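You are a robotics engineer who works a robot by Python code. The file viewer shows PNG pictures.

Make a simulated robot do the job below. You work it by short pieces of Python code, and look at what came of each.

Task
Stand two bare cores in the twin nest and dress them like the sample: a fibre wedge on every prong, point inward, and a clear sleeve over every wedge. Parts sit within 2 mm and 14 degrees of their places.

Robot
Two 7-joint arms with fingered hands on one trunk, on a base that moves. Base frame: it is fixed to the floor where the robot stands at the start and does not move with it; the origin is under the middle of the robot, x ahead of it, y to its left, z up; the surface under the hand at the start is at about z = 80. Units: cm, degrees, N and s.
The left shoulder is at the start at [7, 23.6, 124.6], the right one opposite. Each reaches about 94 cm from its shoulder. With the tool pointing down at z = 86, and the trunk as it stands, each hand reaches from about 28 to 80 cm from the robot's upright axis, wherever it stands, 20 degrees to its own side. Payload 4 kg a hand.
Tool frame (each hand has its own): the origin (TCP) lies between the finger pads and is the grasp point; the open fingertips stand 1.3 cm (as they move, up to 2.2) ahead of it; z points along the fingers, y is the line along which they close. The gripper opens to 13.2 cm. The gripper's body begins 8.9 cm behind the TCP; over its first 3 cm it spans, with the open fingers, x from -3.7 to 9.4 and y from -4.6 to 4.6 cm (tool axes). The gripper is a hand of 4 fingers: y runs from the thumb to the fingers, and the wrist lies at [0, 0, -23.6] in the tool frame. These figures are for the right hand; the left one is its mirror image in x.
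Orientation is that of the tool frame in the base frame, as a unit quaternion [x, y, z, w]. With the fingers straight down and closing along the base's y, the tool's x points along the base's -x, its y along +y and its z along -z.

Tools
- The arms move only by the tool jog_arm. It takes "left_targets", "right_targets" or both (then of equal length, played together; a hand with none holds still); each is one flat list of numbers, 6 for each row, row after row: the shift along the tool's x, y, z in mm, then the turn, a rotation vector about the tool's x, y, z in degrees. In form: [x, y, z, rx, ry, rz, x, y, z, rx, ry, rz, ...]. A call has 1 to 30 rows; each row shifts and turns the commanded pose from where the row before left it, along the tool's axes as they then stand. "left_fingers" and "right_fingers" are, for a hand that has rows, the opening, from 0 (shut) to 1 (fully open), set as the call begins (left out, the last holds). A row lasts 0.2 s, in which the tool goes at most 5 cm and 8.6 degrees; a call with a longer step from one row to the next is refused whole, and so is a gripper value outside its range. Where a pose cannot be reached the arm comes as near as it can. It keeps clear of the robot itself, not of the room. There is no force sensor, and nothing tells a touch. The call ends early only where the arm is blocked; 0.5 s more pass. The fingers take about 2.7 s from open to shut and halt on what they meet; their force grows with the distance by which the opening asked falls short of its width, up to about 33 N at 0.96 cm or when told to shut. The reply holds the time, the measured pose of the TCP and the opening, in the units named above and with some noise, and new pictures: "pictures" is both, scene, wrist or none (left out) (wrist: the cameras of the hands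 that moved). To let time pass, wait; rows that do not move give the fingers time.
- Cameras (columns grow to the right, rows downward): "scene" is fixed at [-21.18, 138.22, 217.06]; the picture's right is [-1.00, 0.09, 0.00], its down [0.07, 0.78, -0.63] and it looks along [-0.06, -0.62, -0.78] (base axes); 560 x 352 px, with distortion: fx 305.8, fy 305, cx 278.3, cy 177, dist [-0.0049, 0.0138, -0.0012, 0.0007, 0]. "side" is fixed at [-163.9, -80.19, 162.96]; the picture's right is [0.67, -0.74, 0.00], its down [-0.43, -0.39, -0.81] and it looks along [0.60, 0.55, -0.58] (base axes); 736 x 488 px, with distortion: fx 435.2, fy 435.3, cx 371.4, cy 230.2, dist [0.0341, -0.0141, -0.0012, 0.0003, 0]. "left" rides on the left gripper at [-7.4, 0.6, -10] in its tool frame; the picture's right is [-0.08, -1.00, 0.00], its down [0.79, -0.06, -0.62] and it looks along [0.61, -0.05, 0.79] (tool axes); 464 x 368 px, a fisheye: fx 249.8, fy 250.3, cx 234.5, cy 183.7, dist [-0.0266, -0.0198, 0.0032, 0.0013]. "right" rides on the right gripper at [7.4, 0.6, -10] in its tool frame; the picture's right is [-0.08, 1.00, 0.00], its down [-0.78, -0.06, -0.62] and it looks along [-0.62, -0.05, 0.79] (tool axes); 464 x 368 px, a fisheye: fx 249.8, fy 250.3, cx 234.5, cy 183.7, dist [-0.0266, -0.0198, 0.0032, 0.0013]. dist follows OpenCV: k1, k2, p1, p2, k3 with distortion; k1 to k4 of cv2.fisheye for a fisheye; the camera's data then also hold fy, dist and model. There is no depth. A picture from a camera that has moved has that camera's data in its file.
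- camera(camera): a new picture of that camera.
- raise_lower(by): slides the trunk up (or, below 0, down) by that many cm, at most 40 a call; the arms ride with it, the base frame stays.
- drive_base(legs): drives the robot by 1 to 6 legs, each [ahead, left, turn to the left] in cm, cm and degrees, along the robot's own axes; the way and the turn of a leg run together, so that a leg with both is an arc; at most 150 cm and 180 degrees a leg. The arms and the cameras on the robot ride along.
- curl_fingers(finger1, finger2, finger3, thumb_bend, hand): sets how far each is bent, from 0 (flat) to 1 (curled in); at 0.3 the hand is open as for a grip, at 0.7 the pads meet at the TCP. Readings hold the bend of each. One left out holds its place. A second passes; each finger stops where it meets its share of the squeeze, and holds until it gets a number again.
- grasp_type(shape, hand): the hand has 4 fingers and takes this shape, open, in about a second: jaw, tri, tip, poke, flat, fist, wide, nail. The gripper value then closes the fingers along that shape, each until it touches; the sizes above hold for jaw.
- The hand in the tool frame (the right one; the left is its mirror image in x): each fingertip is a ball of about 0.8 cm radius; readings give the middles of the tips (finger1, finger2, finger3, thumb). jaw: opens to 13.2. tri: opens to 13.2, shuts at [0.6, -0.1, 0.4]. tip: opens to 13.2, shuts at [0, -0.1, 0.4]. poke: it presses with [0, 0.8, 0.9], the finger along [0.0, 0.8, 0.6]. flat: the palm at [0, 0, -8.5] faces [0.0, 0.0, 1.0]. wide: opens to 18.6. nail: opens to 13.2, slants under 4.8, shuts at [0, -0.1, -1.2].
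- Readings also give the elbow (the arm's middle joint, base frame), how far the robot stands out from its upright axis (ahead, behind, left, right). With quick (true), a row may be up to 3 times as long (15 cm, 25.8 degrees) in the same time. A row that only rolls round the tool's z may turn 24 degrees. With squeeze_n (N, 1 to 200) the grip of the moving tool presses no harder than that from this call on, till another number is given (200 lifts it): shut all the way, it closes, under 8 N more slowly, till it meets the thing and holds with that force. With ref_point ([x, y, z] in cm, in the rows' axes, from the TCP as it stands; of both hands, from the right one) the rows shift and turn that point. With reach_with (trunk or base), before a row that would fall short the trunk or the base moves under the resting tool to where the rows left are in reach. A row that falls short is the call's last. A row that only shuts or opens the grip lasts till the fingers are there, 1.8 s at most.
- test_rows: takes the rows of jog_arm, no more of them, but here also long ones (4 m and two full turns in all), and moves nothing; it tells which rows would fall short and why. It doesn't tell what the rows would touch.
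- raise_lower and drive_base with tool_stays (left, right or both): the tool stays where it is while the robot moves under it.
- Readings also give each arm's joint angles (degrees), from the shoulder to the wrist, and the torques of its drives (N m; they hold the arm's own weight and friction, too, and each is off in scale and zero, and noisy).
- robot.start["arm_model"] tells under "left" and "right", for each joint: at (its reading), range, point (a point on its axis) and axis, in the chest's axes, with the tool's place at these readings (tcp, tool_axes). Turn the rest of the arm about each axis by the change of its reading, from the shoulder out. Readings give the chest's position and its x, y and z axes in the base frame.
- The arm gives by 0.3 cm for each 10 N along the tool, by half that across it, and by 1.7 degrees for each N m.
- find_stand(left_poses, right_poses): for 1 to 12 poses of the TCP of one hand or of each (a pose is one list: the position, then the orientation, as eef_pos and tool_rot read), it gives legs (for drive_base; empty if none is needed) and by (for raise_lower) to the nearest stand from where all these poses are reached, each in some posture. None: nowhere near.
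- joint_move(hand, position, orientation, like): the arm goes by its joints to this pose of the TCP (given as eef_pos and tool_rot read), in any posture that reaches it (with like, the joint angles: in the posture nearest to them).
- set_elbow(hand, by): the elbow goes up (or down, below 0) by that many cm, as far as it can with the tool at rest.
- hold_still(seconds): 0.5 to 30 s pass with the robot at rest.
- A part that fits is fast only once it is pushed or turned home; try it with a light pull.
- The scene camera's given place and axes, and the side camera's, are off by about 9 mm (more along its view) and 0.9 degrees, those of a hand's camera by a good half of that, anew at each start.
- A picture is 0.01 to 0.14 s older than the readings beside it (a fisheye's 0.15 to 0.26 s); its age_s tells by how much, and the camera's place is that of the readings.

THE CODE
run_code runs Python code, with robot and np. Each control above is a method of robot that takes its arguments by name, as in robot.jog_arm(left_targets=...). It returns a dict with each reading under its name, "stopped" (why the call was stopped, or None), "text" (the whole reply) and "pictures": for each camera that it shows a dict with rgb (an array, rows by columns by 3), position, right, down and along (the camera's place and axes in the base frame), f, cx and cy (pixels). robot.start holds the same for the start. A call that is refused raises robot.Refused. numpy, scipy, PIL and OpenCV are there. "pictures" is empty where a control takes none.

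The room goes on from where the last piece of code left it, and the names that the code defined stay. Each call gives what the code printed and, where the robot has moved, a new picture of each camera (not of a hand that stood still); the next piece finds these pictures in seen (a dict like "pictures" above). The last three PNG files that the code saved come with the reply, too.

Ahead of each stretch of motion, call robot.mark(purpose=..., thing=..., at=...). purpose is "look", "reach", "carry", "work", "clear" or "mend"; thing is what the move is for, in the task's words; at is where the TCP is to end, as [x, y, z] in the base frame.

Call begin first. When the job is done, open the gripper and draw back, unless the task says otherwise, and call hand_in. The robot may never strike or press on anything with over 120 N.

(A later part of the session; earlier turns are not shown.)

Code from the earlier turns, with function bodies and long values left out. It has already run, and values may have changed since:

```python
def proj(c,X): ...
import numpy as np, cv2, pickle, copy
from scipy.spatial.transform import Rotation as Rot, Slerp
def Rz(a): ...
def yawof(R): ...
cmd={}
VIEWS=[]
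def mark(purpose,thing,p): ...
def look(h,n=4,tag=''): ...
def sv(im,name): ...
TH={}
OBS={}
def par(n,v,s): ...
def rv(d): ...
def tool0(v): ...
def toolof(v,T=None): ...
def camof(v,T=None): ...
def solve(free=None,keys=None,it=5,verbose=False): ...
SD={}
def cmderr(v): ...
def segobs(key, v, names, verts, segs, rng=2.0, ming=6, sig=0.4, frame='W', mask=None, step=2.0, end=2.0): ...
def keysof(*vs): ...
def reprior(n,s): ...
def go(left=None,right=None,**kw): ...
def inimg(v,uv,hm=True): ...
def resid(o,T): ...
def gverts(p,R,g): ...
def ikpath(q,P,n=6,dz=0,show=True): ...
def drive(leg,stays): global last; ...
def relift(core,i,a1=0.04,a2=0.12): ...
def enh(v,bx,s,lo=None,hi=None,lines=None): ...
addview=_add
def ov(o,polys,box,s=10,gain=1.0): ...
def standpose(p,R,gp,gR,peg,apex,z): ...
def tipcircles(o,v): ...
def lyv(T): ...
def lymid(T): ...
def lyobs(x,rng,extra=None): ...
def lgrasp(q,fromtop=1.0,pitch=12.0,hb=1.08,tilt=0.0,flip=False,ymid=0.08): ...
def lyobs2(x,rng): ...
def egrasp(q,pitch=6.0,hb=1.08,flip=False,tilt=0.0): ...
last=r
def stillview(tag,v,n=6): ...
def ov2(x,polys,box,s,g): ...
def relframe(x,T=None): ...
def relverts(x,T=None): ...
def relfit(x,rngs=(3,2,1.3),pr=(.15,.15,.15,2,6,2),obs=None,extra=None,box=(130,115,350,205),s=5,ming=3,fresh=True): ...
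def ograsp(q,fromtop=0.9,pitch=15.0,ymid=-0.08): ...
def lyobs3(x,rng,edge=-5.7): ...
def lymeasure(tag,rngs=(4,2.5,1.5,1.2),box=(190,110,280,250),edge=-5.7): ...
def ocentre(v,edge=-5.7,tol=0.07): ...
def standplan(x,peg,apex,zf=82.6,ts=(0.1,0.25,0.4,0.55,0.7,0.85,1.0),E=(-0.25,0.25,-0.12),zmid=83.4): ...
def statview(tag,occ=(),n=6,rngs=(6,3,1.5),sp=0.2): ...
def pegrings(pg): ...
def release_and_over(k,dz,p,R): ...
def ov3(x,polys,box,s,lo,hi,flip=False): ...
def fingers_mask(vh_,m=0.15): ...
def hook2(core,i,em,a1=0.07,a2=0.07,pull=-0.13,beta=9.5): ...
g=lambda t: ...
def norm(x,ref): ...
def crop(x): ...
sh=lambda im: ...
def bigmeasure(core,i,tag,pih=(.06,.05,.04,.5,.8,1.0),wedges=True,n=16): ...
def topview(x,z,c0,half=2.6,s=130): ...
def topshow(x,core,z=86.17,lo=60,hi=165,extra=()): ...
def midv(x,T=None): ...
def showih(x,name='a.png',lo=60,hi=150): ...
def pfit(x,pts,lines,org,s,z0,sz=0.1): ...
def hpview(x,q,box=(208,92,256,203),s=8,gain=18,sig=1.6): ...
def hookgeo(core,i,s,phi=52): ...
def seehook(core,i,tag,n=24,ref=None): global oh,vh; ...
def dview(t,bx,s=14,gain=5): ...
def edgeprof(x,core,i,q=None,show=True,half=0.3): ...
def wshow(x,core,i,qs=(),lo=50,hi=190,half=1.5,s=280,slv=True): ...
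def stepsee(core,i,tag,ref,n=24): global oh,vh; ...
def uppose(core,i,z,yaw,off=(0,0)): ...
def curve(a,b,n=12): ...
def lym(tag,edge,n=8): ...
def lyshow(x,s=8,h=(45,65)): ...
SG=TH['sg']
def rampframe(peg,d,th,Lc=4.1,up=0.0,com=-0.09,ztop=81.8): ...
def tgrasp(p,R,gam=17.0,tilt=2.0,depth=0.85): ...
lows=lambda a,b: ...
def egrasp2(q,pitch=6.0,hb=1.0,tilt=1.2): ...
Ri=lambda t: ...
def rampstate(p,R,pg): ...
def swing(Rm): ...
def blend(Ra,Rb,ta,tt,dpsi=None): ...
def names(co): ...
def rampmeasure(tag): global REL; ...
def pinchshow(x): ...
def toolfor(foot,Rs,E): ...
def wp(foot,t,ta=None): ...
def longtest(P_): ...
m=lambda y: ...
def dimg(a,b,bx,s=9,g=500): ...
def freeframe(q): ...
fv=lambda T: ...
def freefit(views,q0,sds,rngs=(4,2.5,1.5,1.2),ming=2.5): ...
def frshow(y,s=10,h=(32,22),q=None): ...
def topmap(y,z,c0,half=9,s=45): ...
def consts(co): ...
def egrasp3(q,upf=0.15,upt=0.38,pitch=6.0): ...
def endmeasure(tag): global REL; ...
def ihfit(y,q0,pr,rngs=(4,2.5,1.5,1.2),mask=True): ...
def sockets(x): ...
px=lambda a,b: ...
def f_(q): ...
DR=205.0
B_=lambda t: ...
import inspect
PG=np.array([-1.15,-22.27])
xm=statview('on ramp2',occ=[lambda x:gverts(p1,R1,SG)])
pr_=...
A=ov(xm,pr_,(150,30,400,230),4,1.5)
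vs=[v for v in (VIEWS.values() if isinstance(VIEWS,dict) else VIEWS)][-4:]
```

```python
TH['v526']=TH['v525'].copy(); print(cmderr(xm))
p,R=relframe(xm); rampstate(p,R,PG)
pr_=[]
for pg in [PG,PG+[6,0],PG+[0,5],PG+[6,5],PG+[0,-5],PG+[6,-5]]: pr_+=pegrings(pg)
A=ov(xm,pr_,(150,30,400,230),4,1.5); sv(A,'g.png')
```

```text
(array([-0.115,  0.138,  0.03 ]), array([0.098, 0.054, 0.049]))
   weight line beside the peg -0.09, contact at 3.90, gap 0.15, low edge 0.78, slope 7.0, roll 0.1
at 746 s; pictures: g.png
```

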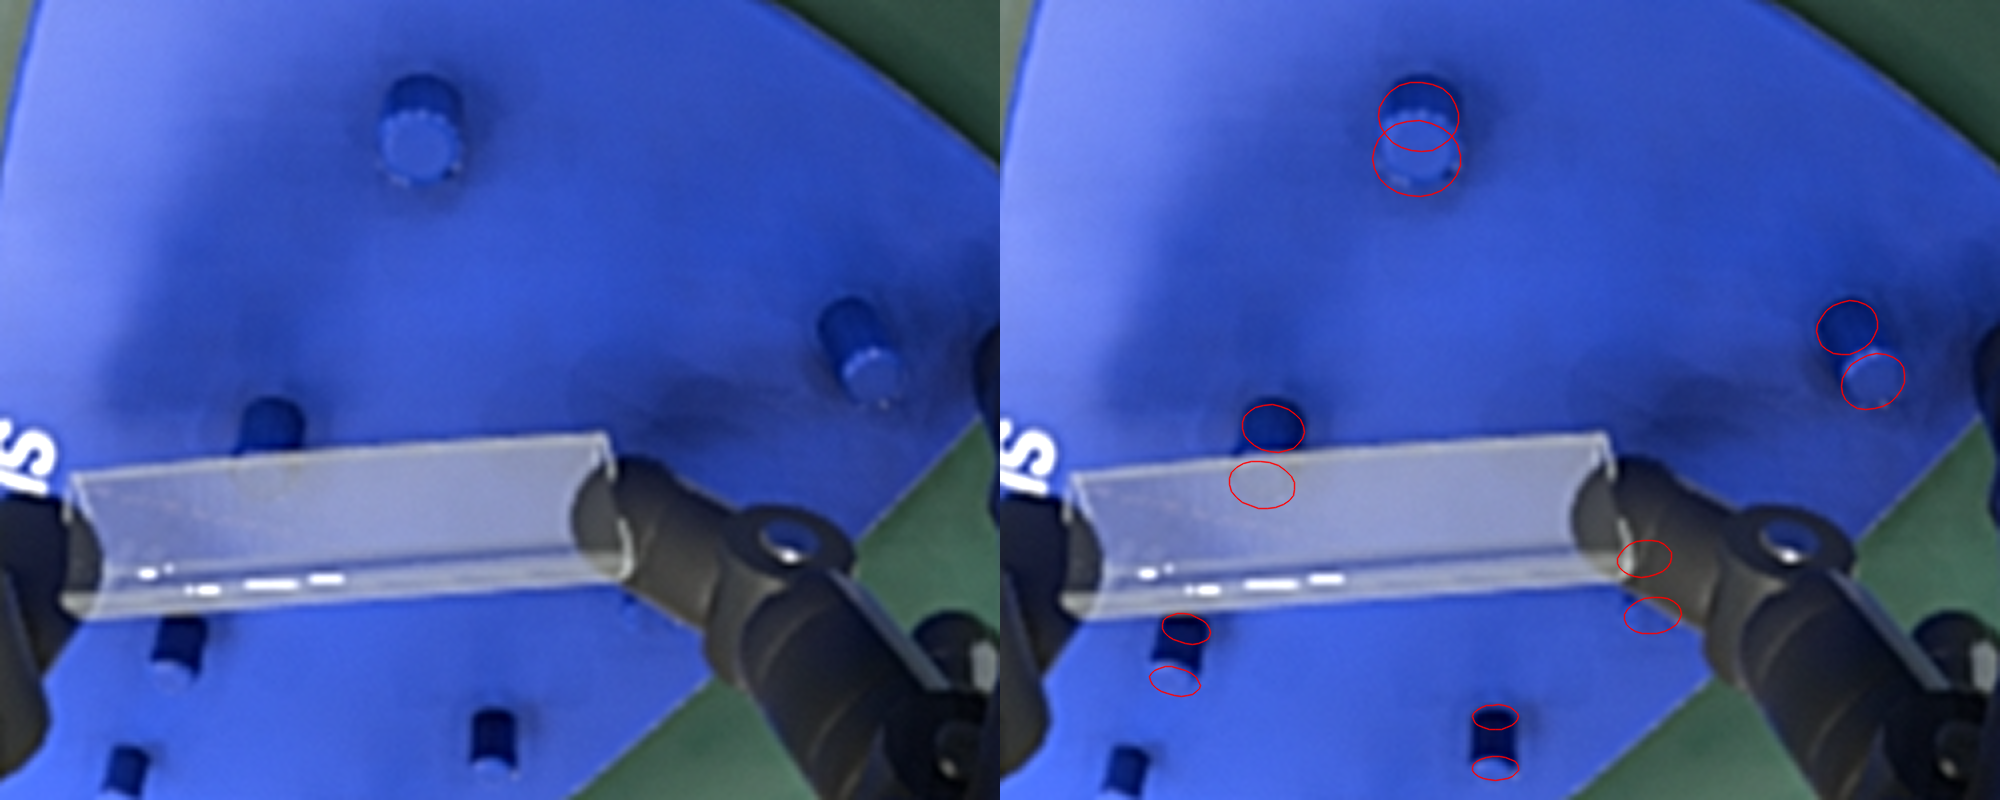

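```python
from scipy.spatial import ConvexHull
def pegfit(x,pegs,occ=(),sp=0.15,sr=0.12,rngs=(4,3,2)):
    nm='v%d'%x['id']; reprior(nm,[sp]*3+[sr]*3); fm=fingers_mask(x,0.15)
    for rng in rngs:
        c=camof(x); hs=[ConvexHull(proj(c,o)) for o in occ]
        def mk(X,uv,c):
            m=(~inimg(x,uv,hm=True))|fm(X,uv,c)
            for h in hs: m|=((uv@h.equations[:,:2].T+h.equations[:,2])<3).all(1)
            return m
        for j,pg in enumerate(pegs):
            V=np.array([np.r_[pg+0.43*np.array([np.cos(a),np.sin(a)]),z] for z in(80.69,81.8) for a in np.linspace(0,2*np.pi,10,endpoint=False)])
            hv=ConvexHull(proj(c,V)).vertices; S=[(hv[i],hv[(i+1)%len(hv)]) for i in range(len(hv))]; S=[s for s in S if not(s[0]>=10 and s[1]>=10)]
            segobs('peg%d'%j,x,[],lambda T,V=V:V,S,rng,3,0.4,mask=mk,step=1.0,end=0.7)
        solve([nm],keysof(x))
    rr=np.concatenate([resid(OBS[kk],TH) for kk in keysof(x)]); print(len(rr),'rms %.2f'%np.sqrt(np.minimum(rr**2,2).mean()),TH[nm],SD[nm].round(2),'cmderr',*cmderr(x))
    for kk in keysof(x): OBS.pop(kk)
PEGS=[PG+[dx,dy] for dx in(0,6) for dy in(5,0,-5,-10,-15)]
pegfit(xm,PEGS,occ=[relverts(xm)])
p,R=relframe(xm); rampstate(p,R,PG)
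A=ov(xm,sum([pegrings(g) for g in PEGS],[]),(150,30,400,280),4,1.5); sv(A,'g.png')
```

```text
256 rms 0.47 [-0.079 -0.017  0.111  0.647  0.453  0.427] [0.   0.01 0.01 0.05 0.09 0.02] cmderr [-0.084  0.024  0.087] [0.736 0.502 0.411]
   weight line beside the peg -0.20, contact at 3.87, gap 0.20, low edge 0.82, slope 7.2, roll -0.7
at 746 s; pictures: g.png
```

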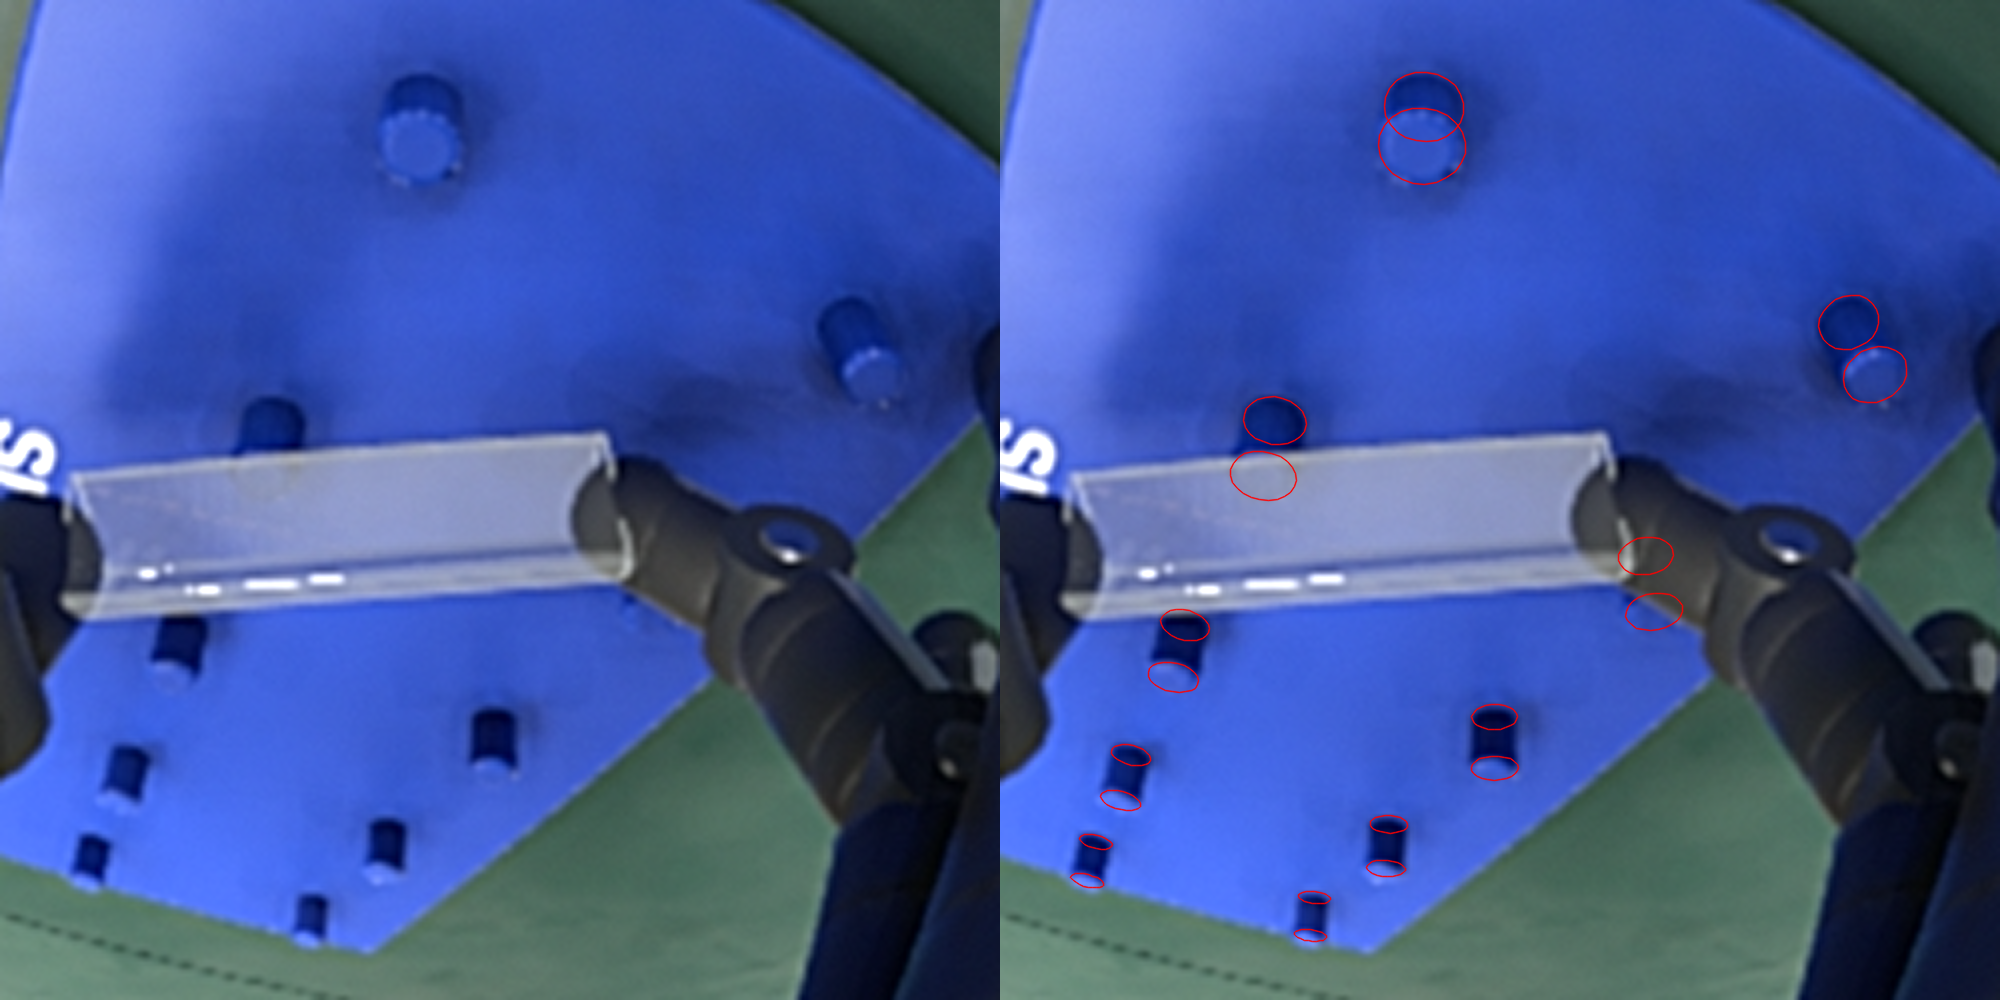

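```python
a=cmd['right'][0]+0.17*Rz(115)[:,0]+[0,0,-0.06]; prev=TH['v526'].copy()
go(right=[(a,cmd['right'][1])],v=0.3,pad=1)
xm=look('right',8,tag='on ramp2b'); addview(xm); par('v%d'%xm['id'],TH['v525'].copy(),[.15]*3+[.1]*3)
pegfit(xm,PEGS[:3]+PEGS[5:8],occ=[relverts(xm)],sr=0.05)
relfit(xm,fresh=False,pr=(.04,.04,.04,.5,1,.5),box=(100,100,380,225),s=4); p,R=relframe(xm); rampstate(p,R,PG); print(last['right_joint torques'])
A=ov(xm,sum([pegrings(g) for g in PEGS],[])+[relverts(xm)[:7],relverts(xm)[7:]],(150,30,400,280),4,1.5); sv(A,'g.png')
```

```text
right t 746.2 at [ -0.17 -21.32  83.13] yaw -65.3 err [-0.07  0.39  0.01] [ 0.24  0.38 -0.1 ] grip 5.75 q [98.9, 17.9, -124.9, 85.0, -71.8, 5.2, 129.7]
76 rms 0.78 [-0.145 -0.068 -0.18  -0.007  0.     0.026] [0.01 0.01 0.02 0.05 0.05 0.03] cmderr [-0.14   0.281 -0.499] [0.275 0.138 0.091]
rel [-0.01 -0.04 -0.02  1.45  2.68  0.54] [0.02 0.02 0.03 0.31 0.69 0.21] 169 rms 0.13
   weight line beside the peg 0.22, contact at 4.00, gap -0.42, low edge 0.19, slope 7.2, roll -0.2
[30.53, -0.42, 6.57, -1.93, -0.57, -0.02, 0.08]
at 746 s; pictures: scene, right, side, g.png
```

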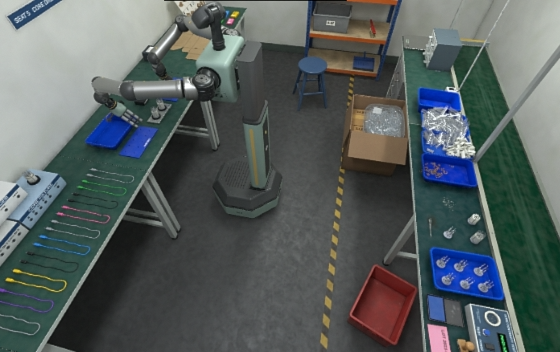

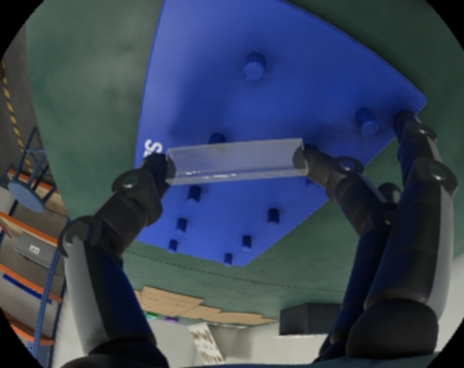

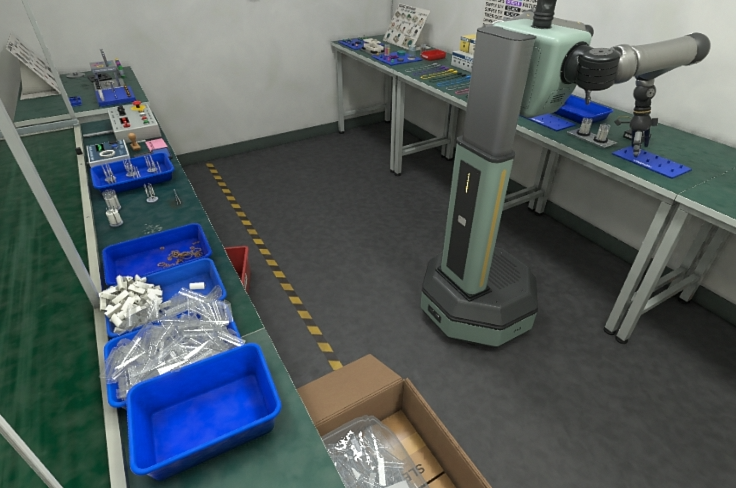

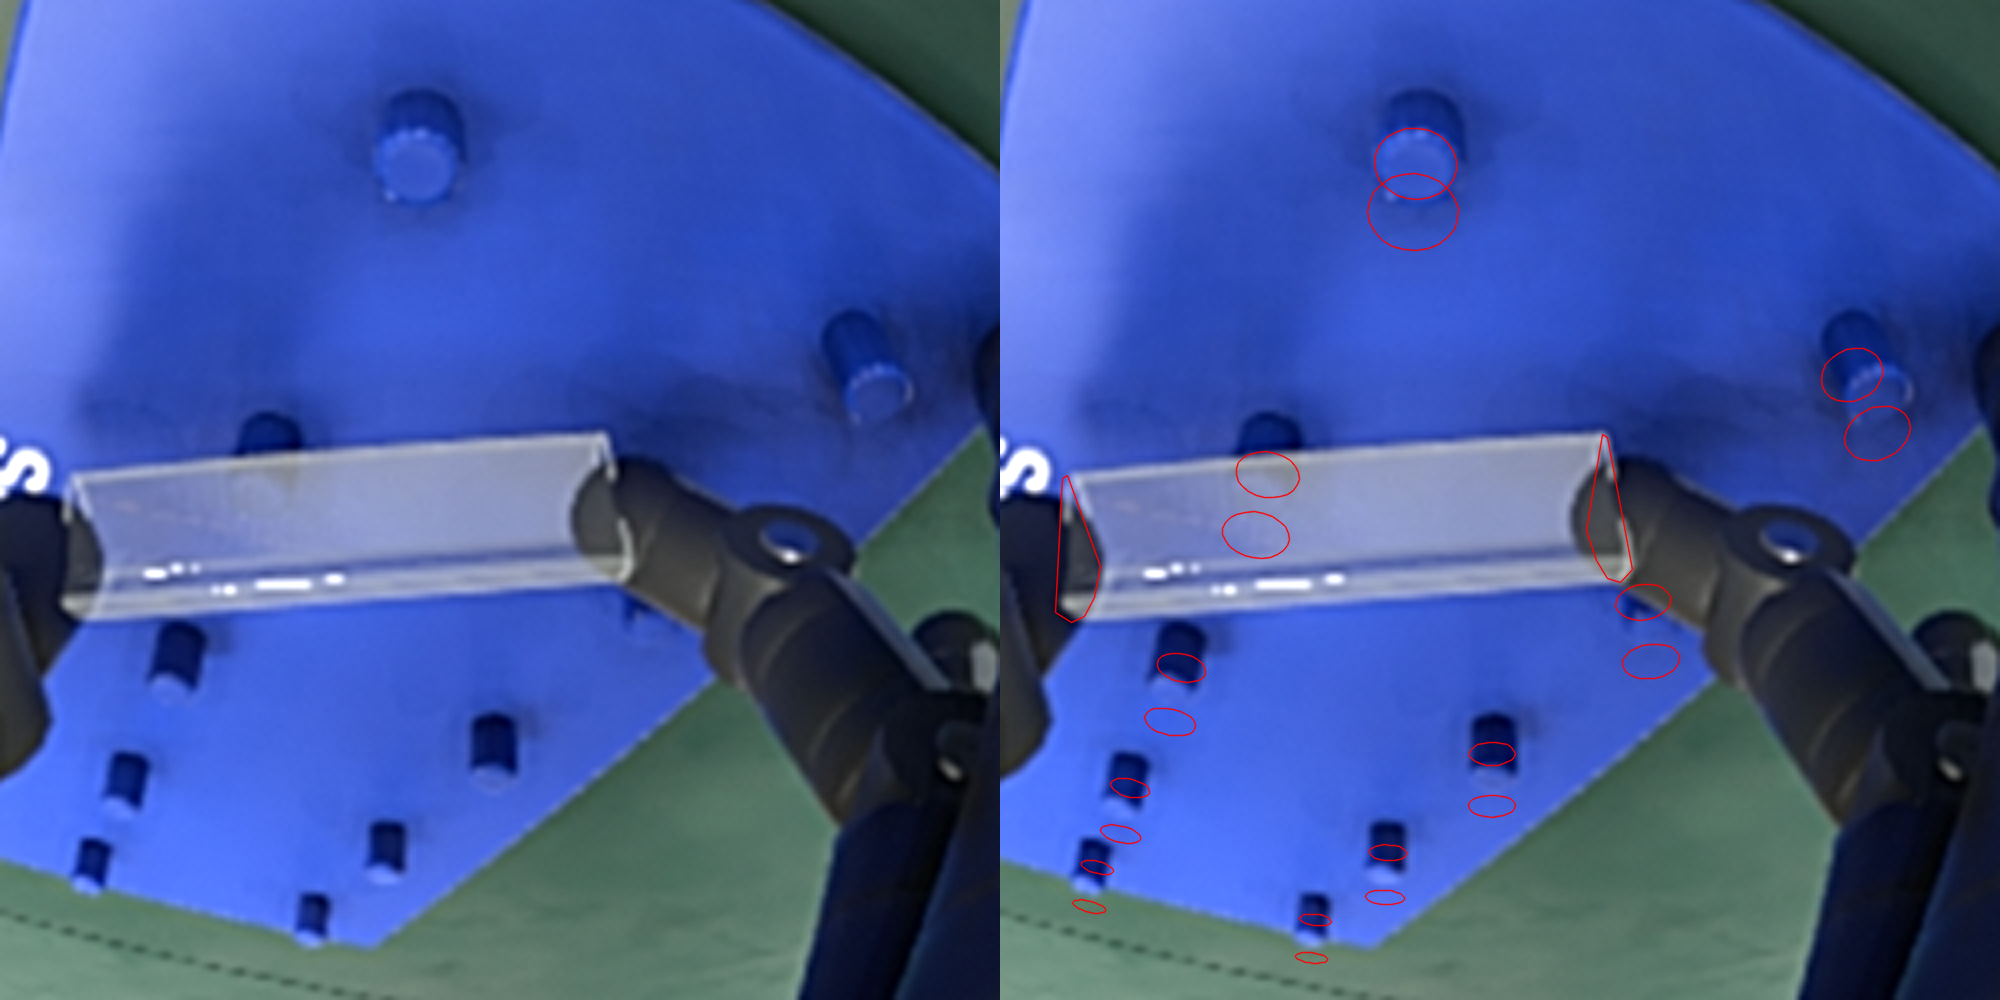

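```python
vprev=[v for v in (VIEWS.values() if isinstance(VIEWS,dict) else VIEWS) if v['id']==526][0]
def initview(x,v,sp=0.1,sr=0.15):
    e,er=cmderr(v); po_,Ro_=x['cmd'][0]+e,rv(er)@x['cmd'][1]; p0_,R0_=tool0(x); par('v%d'%x['id'],np.r_[po_-p0_,Rot.from_matrix(Ro_@R0_.T).as_rotvec(degrees=True)],[sp]*3+[sr]*3)
initview(xm,vprev); pegfit(xm,PEGS,occ=[relverts(xm)])
p,R=relframe(xm); rampstate(p,R,PG)
A=ov(xm,sum([pegrings(g) for g in PEGS],[])+[relverts(xm)[:7],relverts(xm)[7:]],(150,30,400,280),4,1.5); sv(A,'g.png')
```

```text
251 rms 0.37 [-0.058 -0.36   0.313  0.06   0.203  0.276] [0.   0.01 0.01 0.05 0.08 0.02] cmderr [-0.053 -0.011 -0.006] [0.342 0.341 0.341]
   weight line beside the peg -0.08, contact at 3.90, gap 0.06, low edge 0.67, slope 7.4, roll -0.4
at 746 s; pictures: g.png
```

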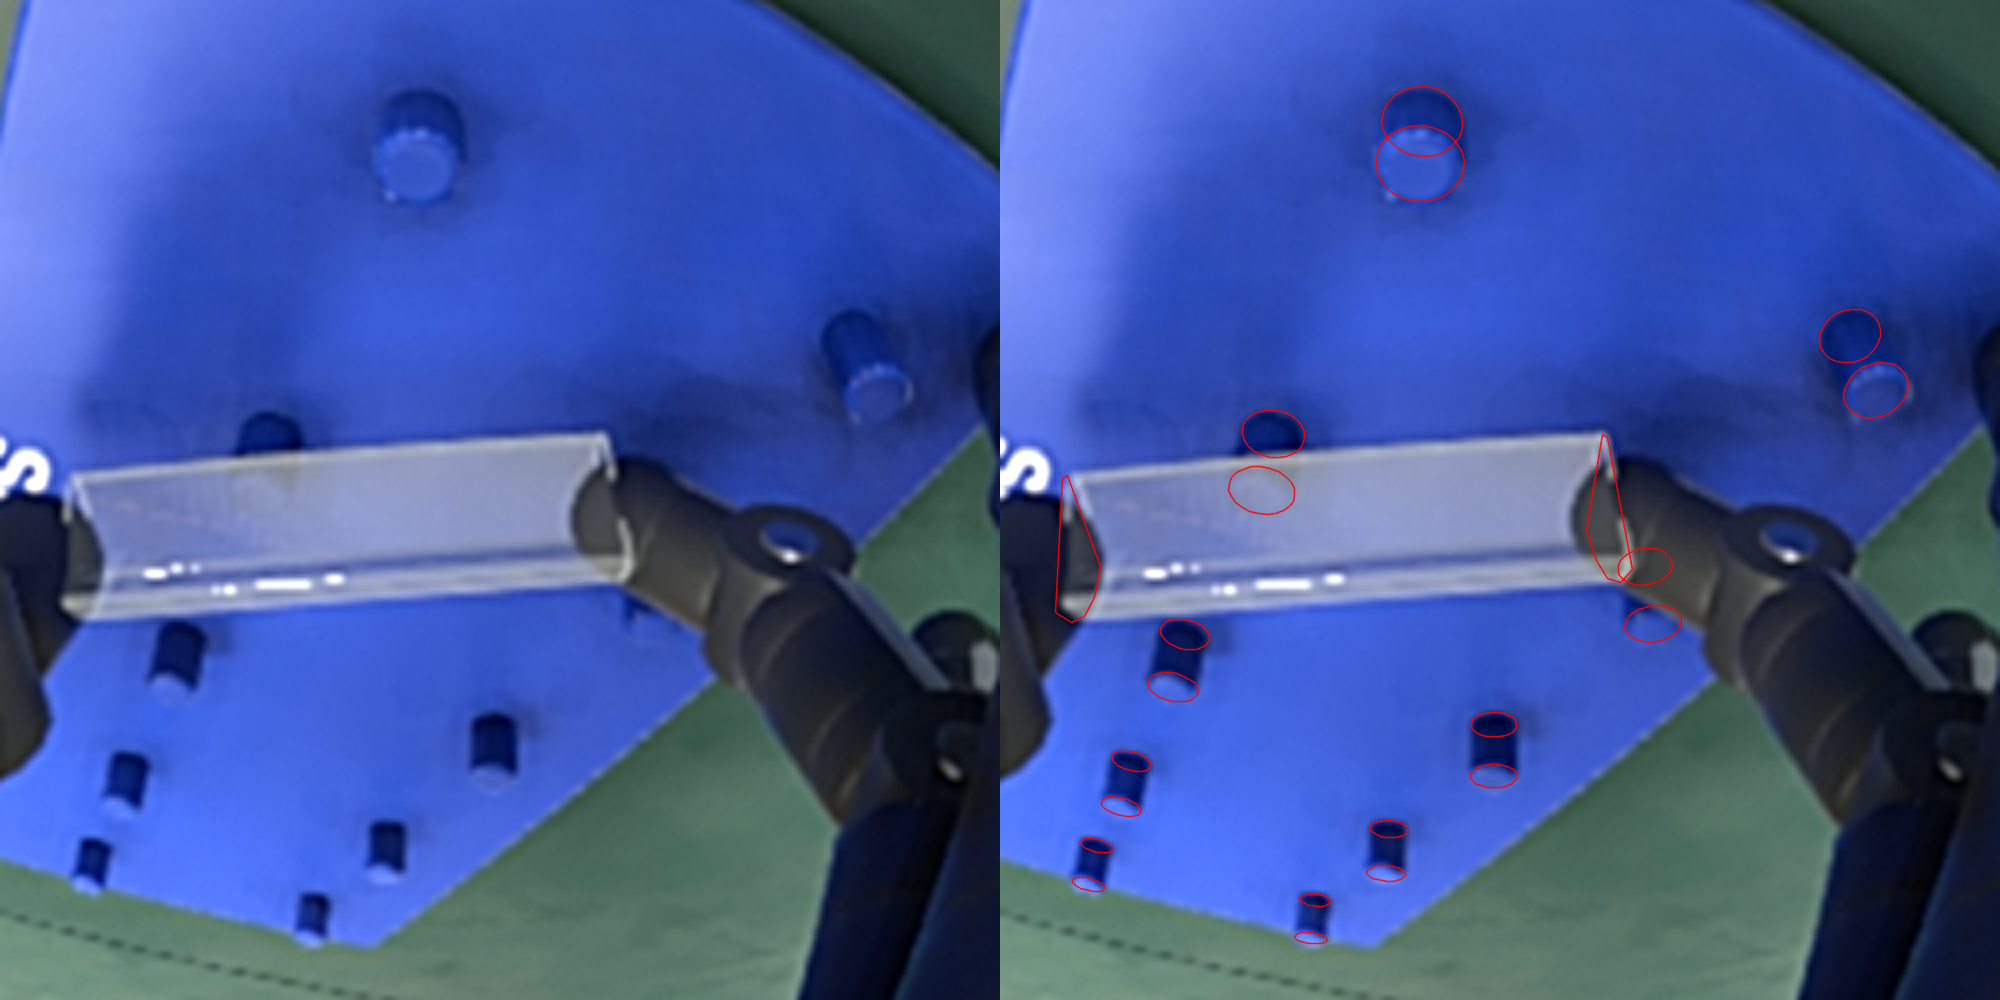

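```python
mark('mend','the last clear sleeve, let down on its peg',cmd['right'][0])
go(right=[cmd['right']],rf=0.58,pad=1)
x=look('right',8,tag='ramp2 free'); addview(x); initview(x,xm)
p1,R1=rampframe(PG,DR,16.5,Lc=3.9)
pegfit(x,PEGS,occ=[gverts(p1,R1,SG)])
pt,Rt=toolof(x); REL=((p1-pt)@Rt,Rt.T@R1)
relfit(x,rngs=(5,3,2,1.3),pr=(.2,.2,.1,2,4,3),box=(100,100,380,225),s=4); PSL,RSL=relframe(x); rampstate(PSL,RSL,PG); print(last['right_joint torques'],last['right_fingertips']); xr=x
```

```text
right t 747.8 at [ -0.18 -21.32  83.1 ] yaw -65.3 err [-0.08  0.38 -0.02] [ 0.24  0.38 -0.1 ] grip 7.74 q [98.9, 17.9, -124.9, 85.0, -71.7, 5.2, 129.7]
291 rms 0.36 [-0.107 -0.059  0.22  -0.063  0.056  0.215] [0.   0.   0.01 0.05 0.08 0.02] cmderr [-0.108  0.281 -0.122] [0.233 0.213 0.3  ]
rel [-0.    0.14  0.06 -1.2  -2.22 -3.63] [0.05 0.03 0.09 1.4  2.05 0.94] 36 rms 0.85
   weight line beside the peg -0.09, contact at 4.05, gap -0.04, low edge -0.08, slope 16.2, roll 1.9
[31.66, 0.3, 6.69, -1.91, -0.57, -0.08, 0.07] [[2.34, 10.31, -1.19], [0.01, 4.6, 0.4], [-2.32, 10.15, -1.23], [-0.09, -4.74, 0.4]]
at 748 s; pictures: scene, right, side, g.png
```

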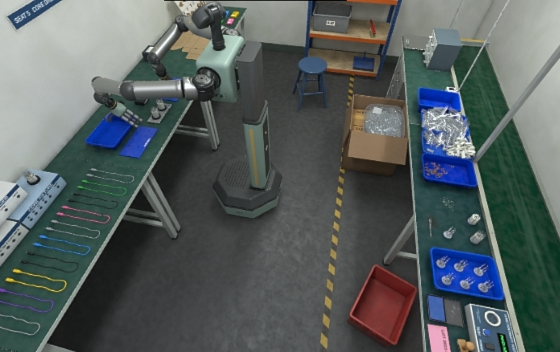

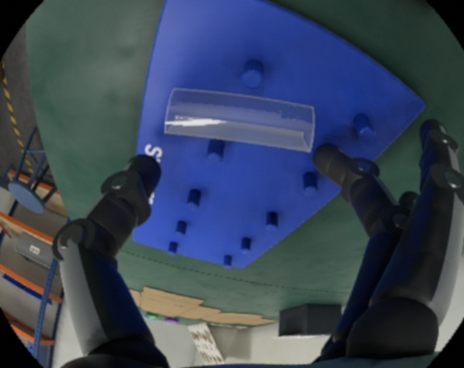

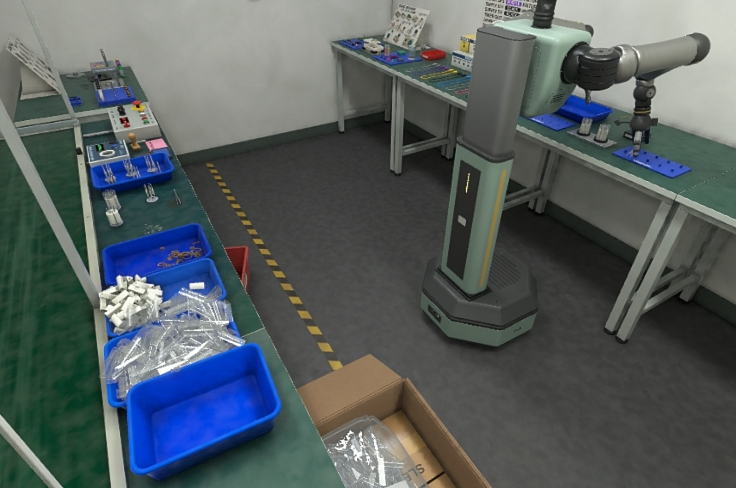

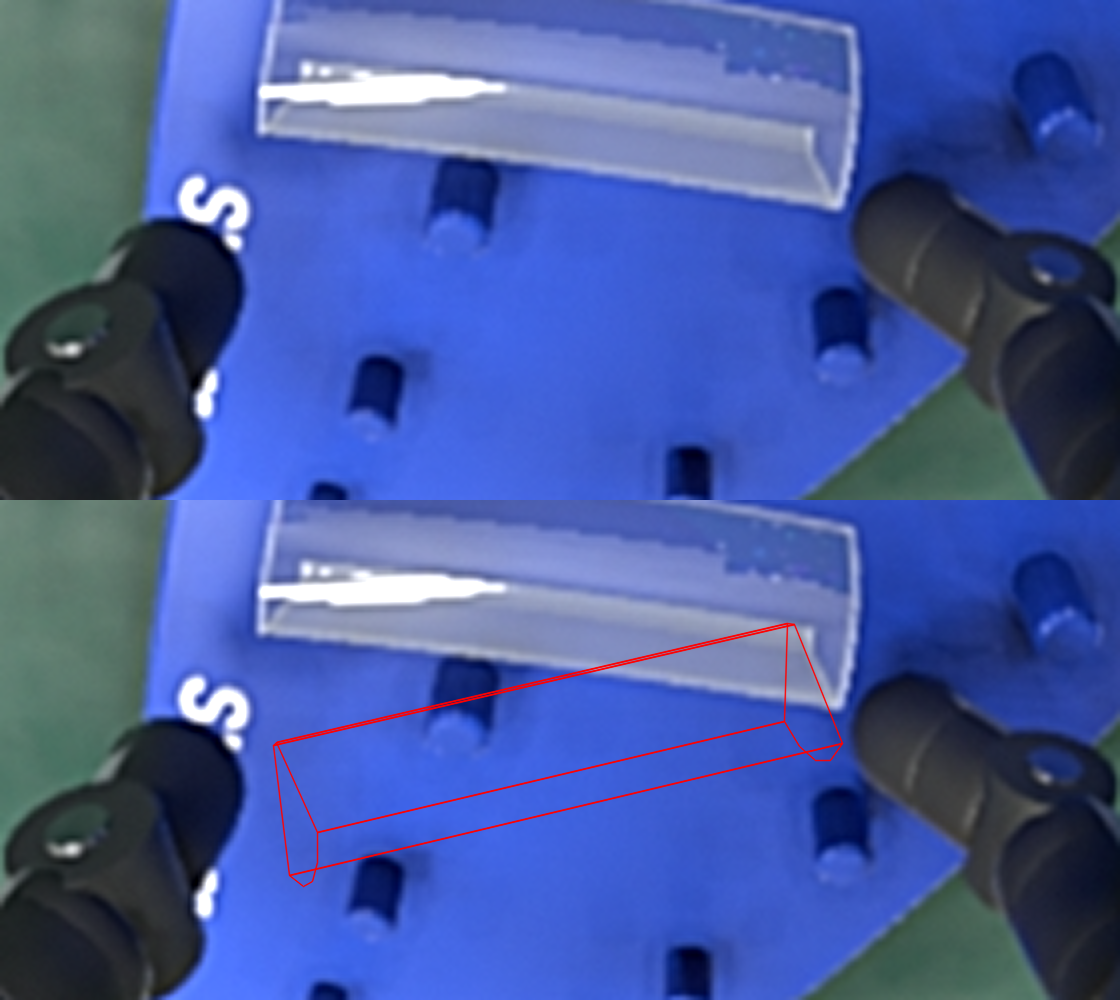

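```python
xr=stillview('rolled off',x,n=16)
A=ov(xr,[],(145,70,335,170),9,1.5); sv(A[:,:A.shape[1]//2],'g.png')
```

```text
at 748 s; pictures: g.png
```

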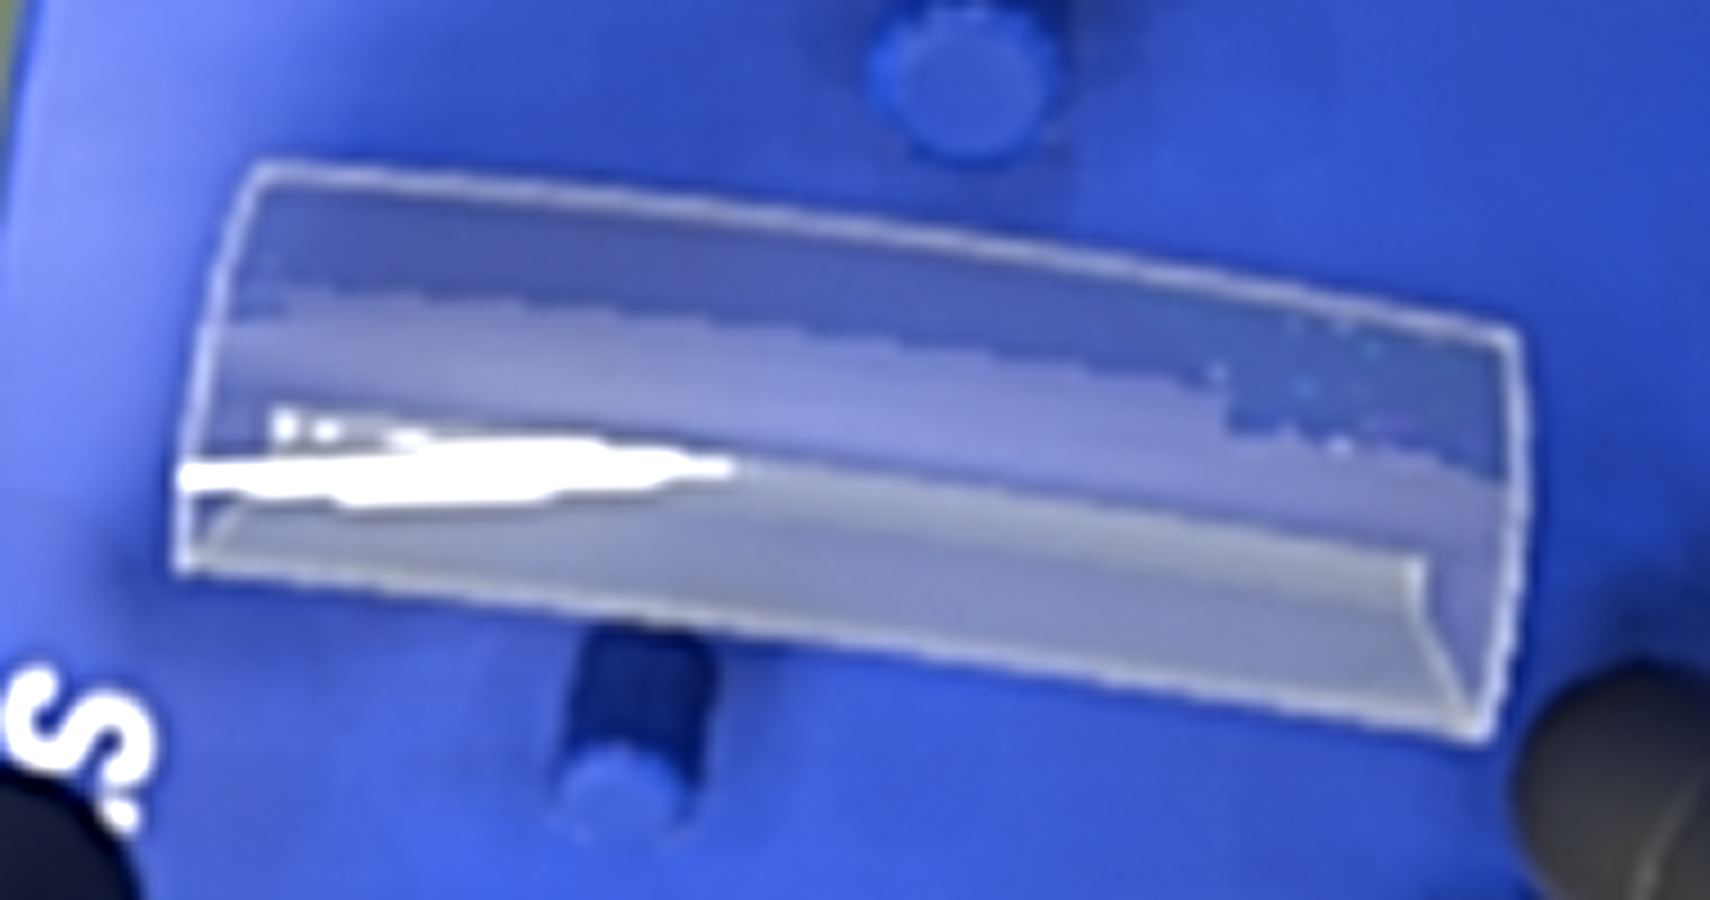

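```python
c=camof(xr)
def hit(c,uv,z):
    from scipy.optimize import least_squares
    r=least_squares(lambda q:proj(c,np.r_[q,z])-uv,[0.,-20.]); return np.r_[r.x,z]
A_=hit(c,np.array([145+255/9-.5,70+165/9-.5]),80.69); B_=hit(c,np.array([145+1522/9-.5,70+325/9-.5]),80.69); print(A_,B_,np.linalg.norm(A_-B_))
yw=np.degrees(np.arctan2(*(B_-A_)[[1,0]])); print(yw)
fa=np.degrees(np.arctan2(SG[2]-SG[5],SG[0]+SG[1])); print(fa,SG)
q0=np.r_[(A_+B_)/2+0.95*Rz(yw-90)[:,0]*1.0+[0,0,0.62],yw,-(90+fa),0]
q,n,r=freefit([xr],q0,[.3,.3,.05,3,2,.5],rngs=(6,4,2.5,1.5,1.2)); print(q,n,r); V=gverts(*freeframe(q),SG); print(V.round(2))
sv(frshow(xr,s=8,h=(95,50)),'g.png')
```

```text
[ -4.217 -19.685  80.69 ] [  2.252 -17.847  80.69 ] 6.72475252628873
15.860580391606678
35.13717457221257 [0.95  0.478 1.135 0.87  6.71  0.13 ]
[  -0.711  -19.805   81.294   15.277 -126.203   -0.009] 231 0.10888827563159015
[[ -3.73 -21.5   80.84]
 [ -3.77 -21.35  80.63]
 [ -4.23 -19.67  80.66]
 [ -4.2  -19.75  81.26]
 [ -4.13 -20.01  81.81]
 [ -4.02 -20.43  82.23]
 [ -3.87 -20.96  82.49]
 [  2.75 -19.73  80.84]
 [  2.71 -19.59  80.63]
 [  2.25 -17.9   80.66]
 [  2.27 -17.98  81.26]
 [  2.34 -18.24  81.81]
 [  2.46 -18.66  82.23]
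 [  2.6  -19.2   82.49]]
at 748 s; pictures: g.png
```

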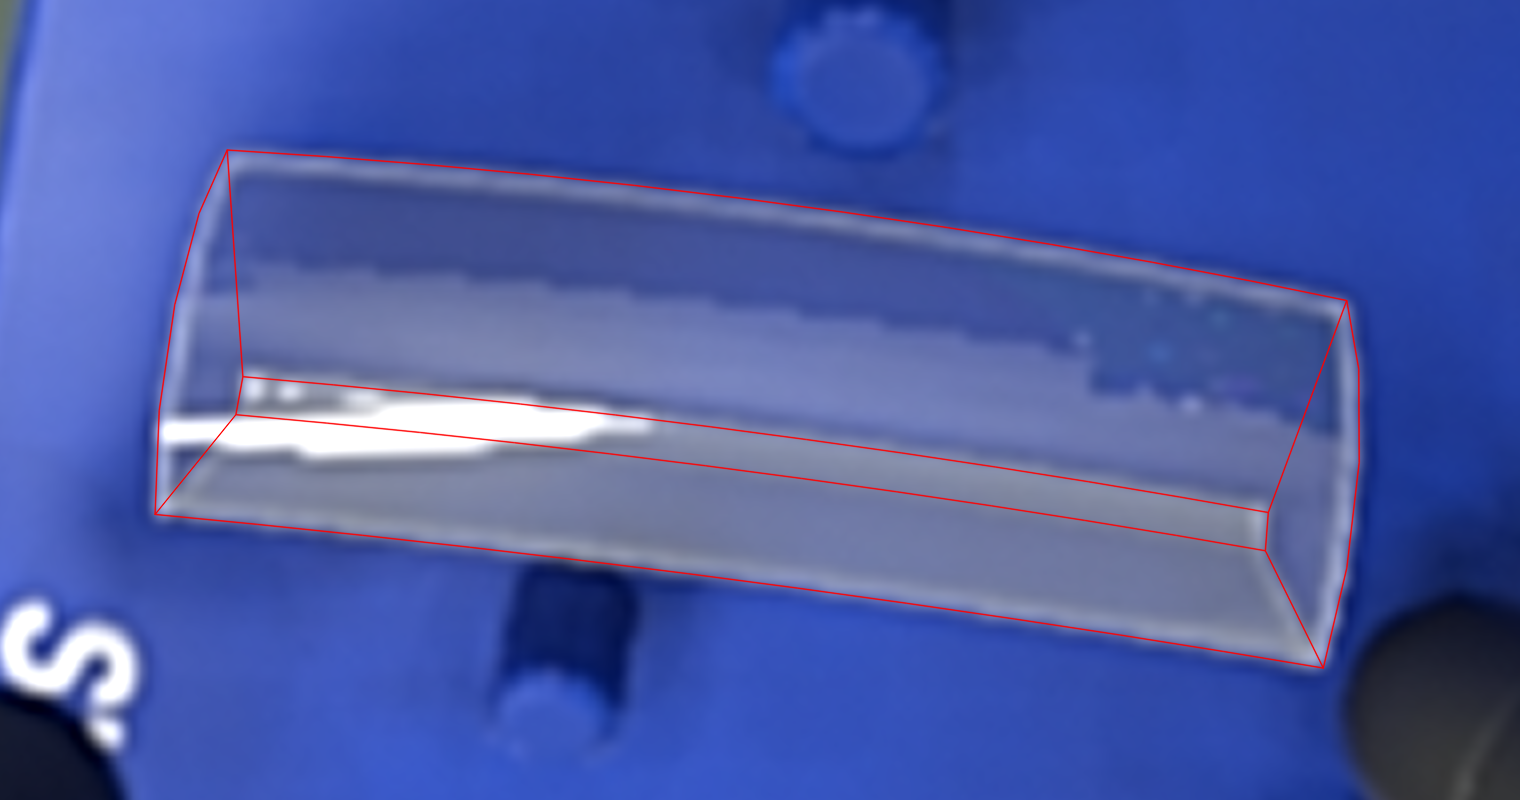

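```python
print([ (j['range']) for j in robot.start['arm_model']['right']['joints']] if 'joints' in robot.start['arm_model']['right'] else robot.start['arm_model']['right'])
FRQ=np.array([q[0],q[1],q[2]+0.03,q[3]+180,-q[4]-1.0,0.]); print(gverts(*freeframe(FRQ),SG)[[0,2,6]].round(2))
gp,gR,PP=egrasp3(FRQ,upf=0.17,upt=0.42,pitch=0.0); print(gp,yawof(gR),swing(gR),swing(cmd['right'][1]))
p0,R0=cmd['right']; E_=np.array([-0.12,0.2,-0.1]); hv=gp-E_+[0,0,2.0]
B=lambda ta,tt:blend(R0,gR,ta,tt,dpsi=170)
W_=[(p0+[0,-0.1,1.2],B(0.0,0.3),0.8),(np.r_[-0.3,-22.0,85.2],B(0.15,0.8),1.0),(np.r_[-0.5,-22.3,85.3],B(0.4,1),1.0),(np.r_[-0.6,-21.8,85.2],B(0.65,1),1.0),(np.r_[-0.6,-20.6,84.8],B(0.87,1),1.0),(hv,gR,0.8)]
print(longtest(W_)); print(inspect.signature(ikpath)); 
try: print(ikpath('right',W_))
except Exception as e: print(e)
for a,b,*_ in W_: print(a.round(1),lows(a,b).min().round(2),[np.hypot(*((a+b@np.array(f))[:2]-[0.155,-4.29])).round(1) for f in([2.3,10.3,-1.2],[-2.3,10.3,-1.2])])
```

```text
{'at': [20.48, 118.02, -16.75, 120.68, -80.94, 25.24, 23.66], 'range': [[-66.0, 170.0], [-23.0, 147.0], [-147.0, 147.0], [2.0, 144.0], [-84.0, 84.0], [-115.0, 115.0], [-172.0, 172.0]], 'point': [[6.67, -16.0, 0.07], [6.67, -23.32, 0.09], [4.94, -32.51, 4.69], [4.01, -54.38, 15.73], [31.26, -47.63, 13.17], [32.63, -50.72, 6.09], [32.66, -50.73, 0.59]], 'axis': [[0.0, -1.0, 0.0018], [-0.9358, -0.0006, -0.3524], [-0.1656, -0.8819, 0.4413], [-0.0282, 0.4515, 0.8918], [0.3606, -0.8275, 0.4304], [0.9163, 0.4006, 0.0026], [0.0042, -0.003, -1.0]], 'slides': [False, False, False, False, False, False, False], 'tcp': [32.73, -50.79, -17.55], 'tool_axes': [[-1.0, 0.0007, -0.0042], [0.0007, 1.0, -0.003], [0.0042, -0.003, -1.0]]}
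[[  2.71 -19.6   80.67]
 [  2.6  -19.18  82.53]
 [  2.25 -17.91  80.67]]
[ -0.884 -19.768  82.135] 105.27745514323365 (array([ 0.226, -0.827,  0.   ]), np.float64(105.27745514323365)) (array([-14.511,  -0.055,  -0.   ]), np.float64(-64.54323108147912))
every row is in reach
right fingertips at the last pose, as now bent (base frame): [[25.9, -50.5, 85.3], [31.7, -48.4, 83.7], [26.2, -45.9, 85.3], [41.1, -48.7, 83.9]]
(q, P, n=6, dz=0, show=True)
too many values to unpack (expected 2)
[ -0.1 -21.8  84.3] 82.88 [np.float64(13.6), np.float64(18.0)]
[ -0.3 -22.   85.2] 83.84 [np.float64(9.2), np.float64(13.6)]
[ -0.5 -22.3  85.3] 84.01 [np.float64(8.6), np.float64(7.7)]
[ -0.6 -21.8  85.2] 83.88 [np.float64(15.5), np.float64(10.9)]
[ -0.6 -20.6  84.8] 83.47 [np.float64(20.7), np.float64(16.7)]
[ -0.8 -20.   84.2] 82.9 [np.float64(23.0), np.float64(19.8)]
at 748 s; pictures: scene, side
```

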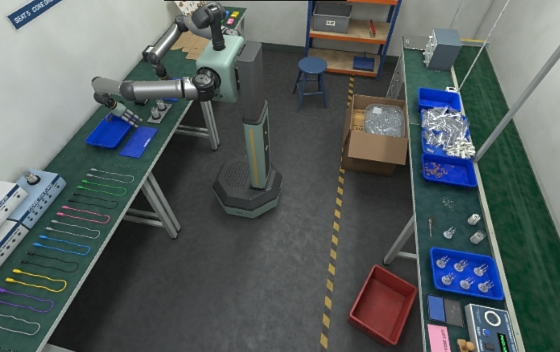

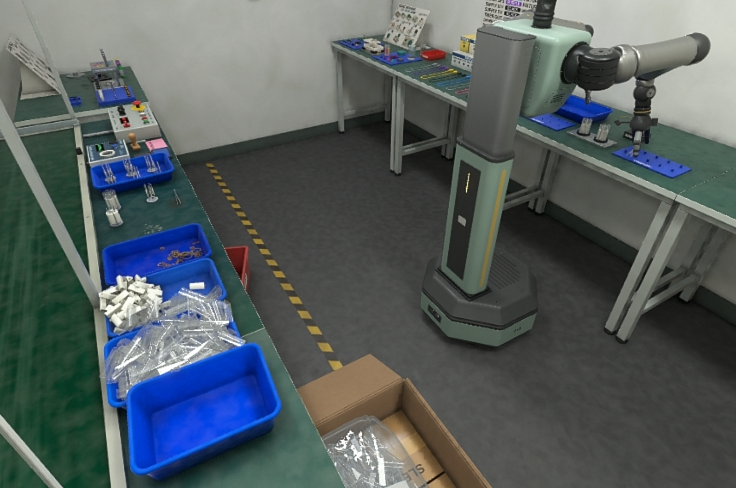

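```python
mark('mend','the last clear sleeve, lying on the mat: take it by its ends',gp)
go(right=W_,w=8.0,pad=2); robot.hold_still(seconds=0.5)
xm=endmeasure('over ends5')
```

```text
right t 753.2 at [ -0.86 -19.76  84.16] yaw 105.1 err [-0.1   0.21 -0.07] [ 0.52  0.29 -0.14] grip 7.75 q [103.2, 28.0, -126.4, 93.9, -58.2, 9.3, -40.8]
over ends5 61 rms 0.14 [ 0.036  0.149  0.012 -0.017 -0.012  0.144] [0.02 0.02 0.02 0.06 0.13 0.03] cmderr [-0.172  0.321 -0.075] [ 0.442  0.379 -0.02 ]
rel [-0.12  0.02  0.01  0.74  0.29  0.89] [0.01 0.   0.01 0.39 0.92 0.22] 186 rms 0.28
    thumb along -1.26 side 0.18 up 2.38 z 83.81
    finger along 8.08 side -0.06 up 2.40 z 83.71
    [30.66, -0.45, 7.6, -1.94, -0.14, 0.18, 0.09]
at 754 s; pictures: scene, right, side, g.png
```

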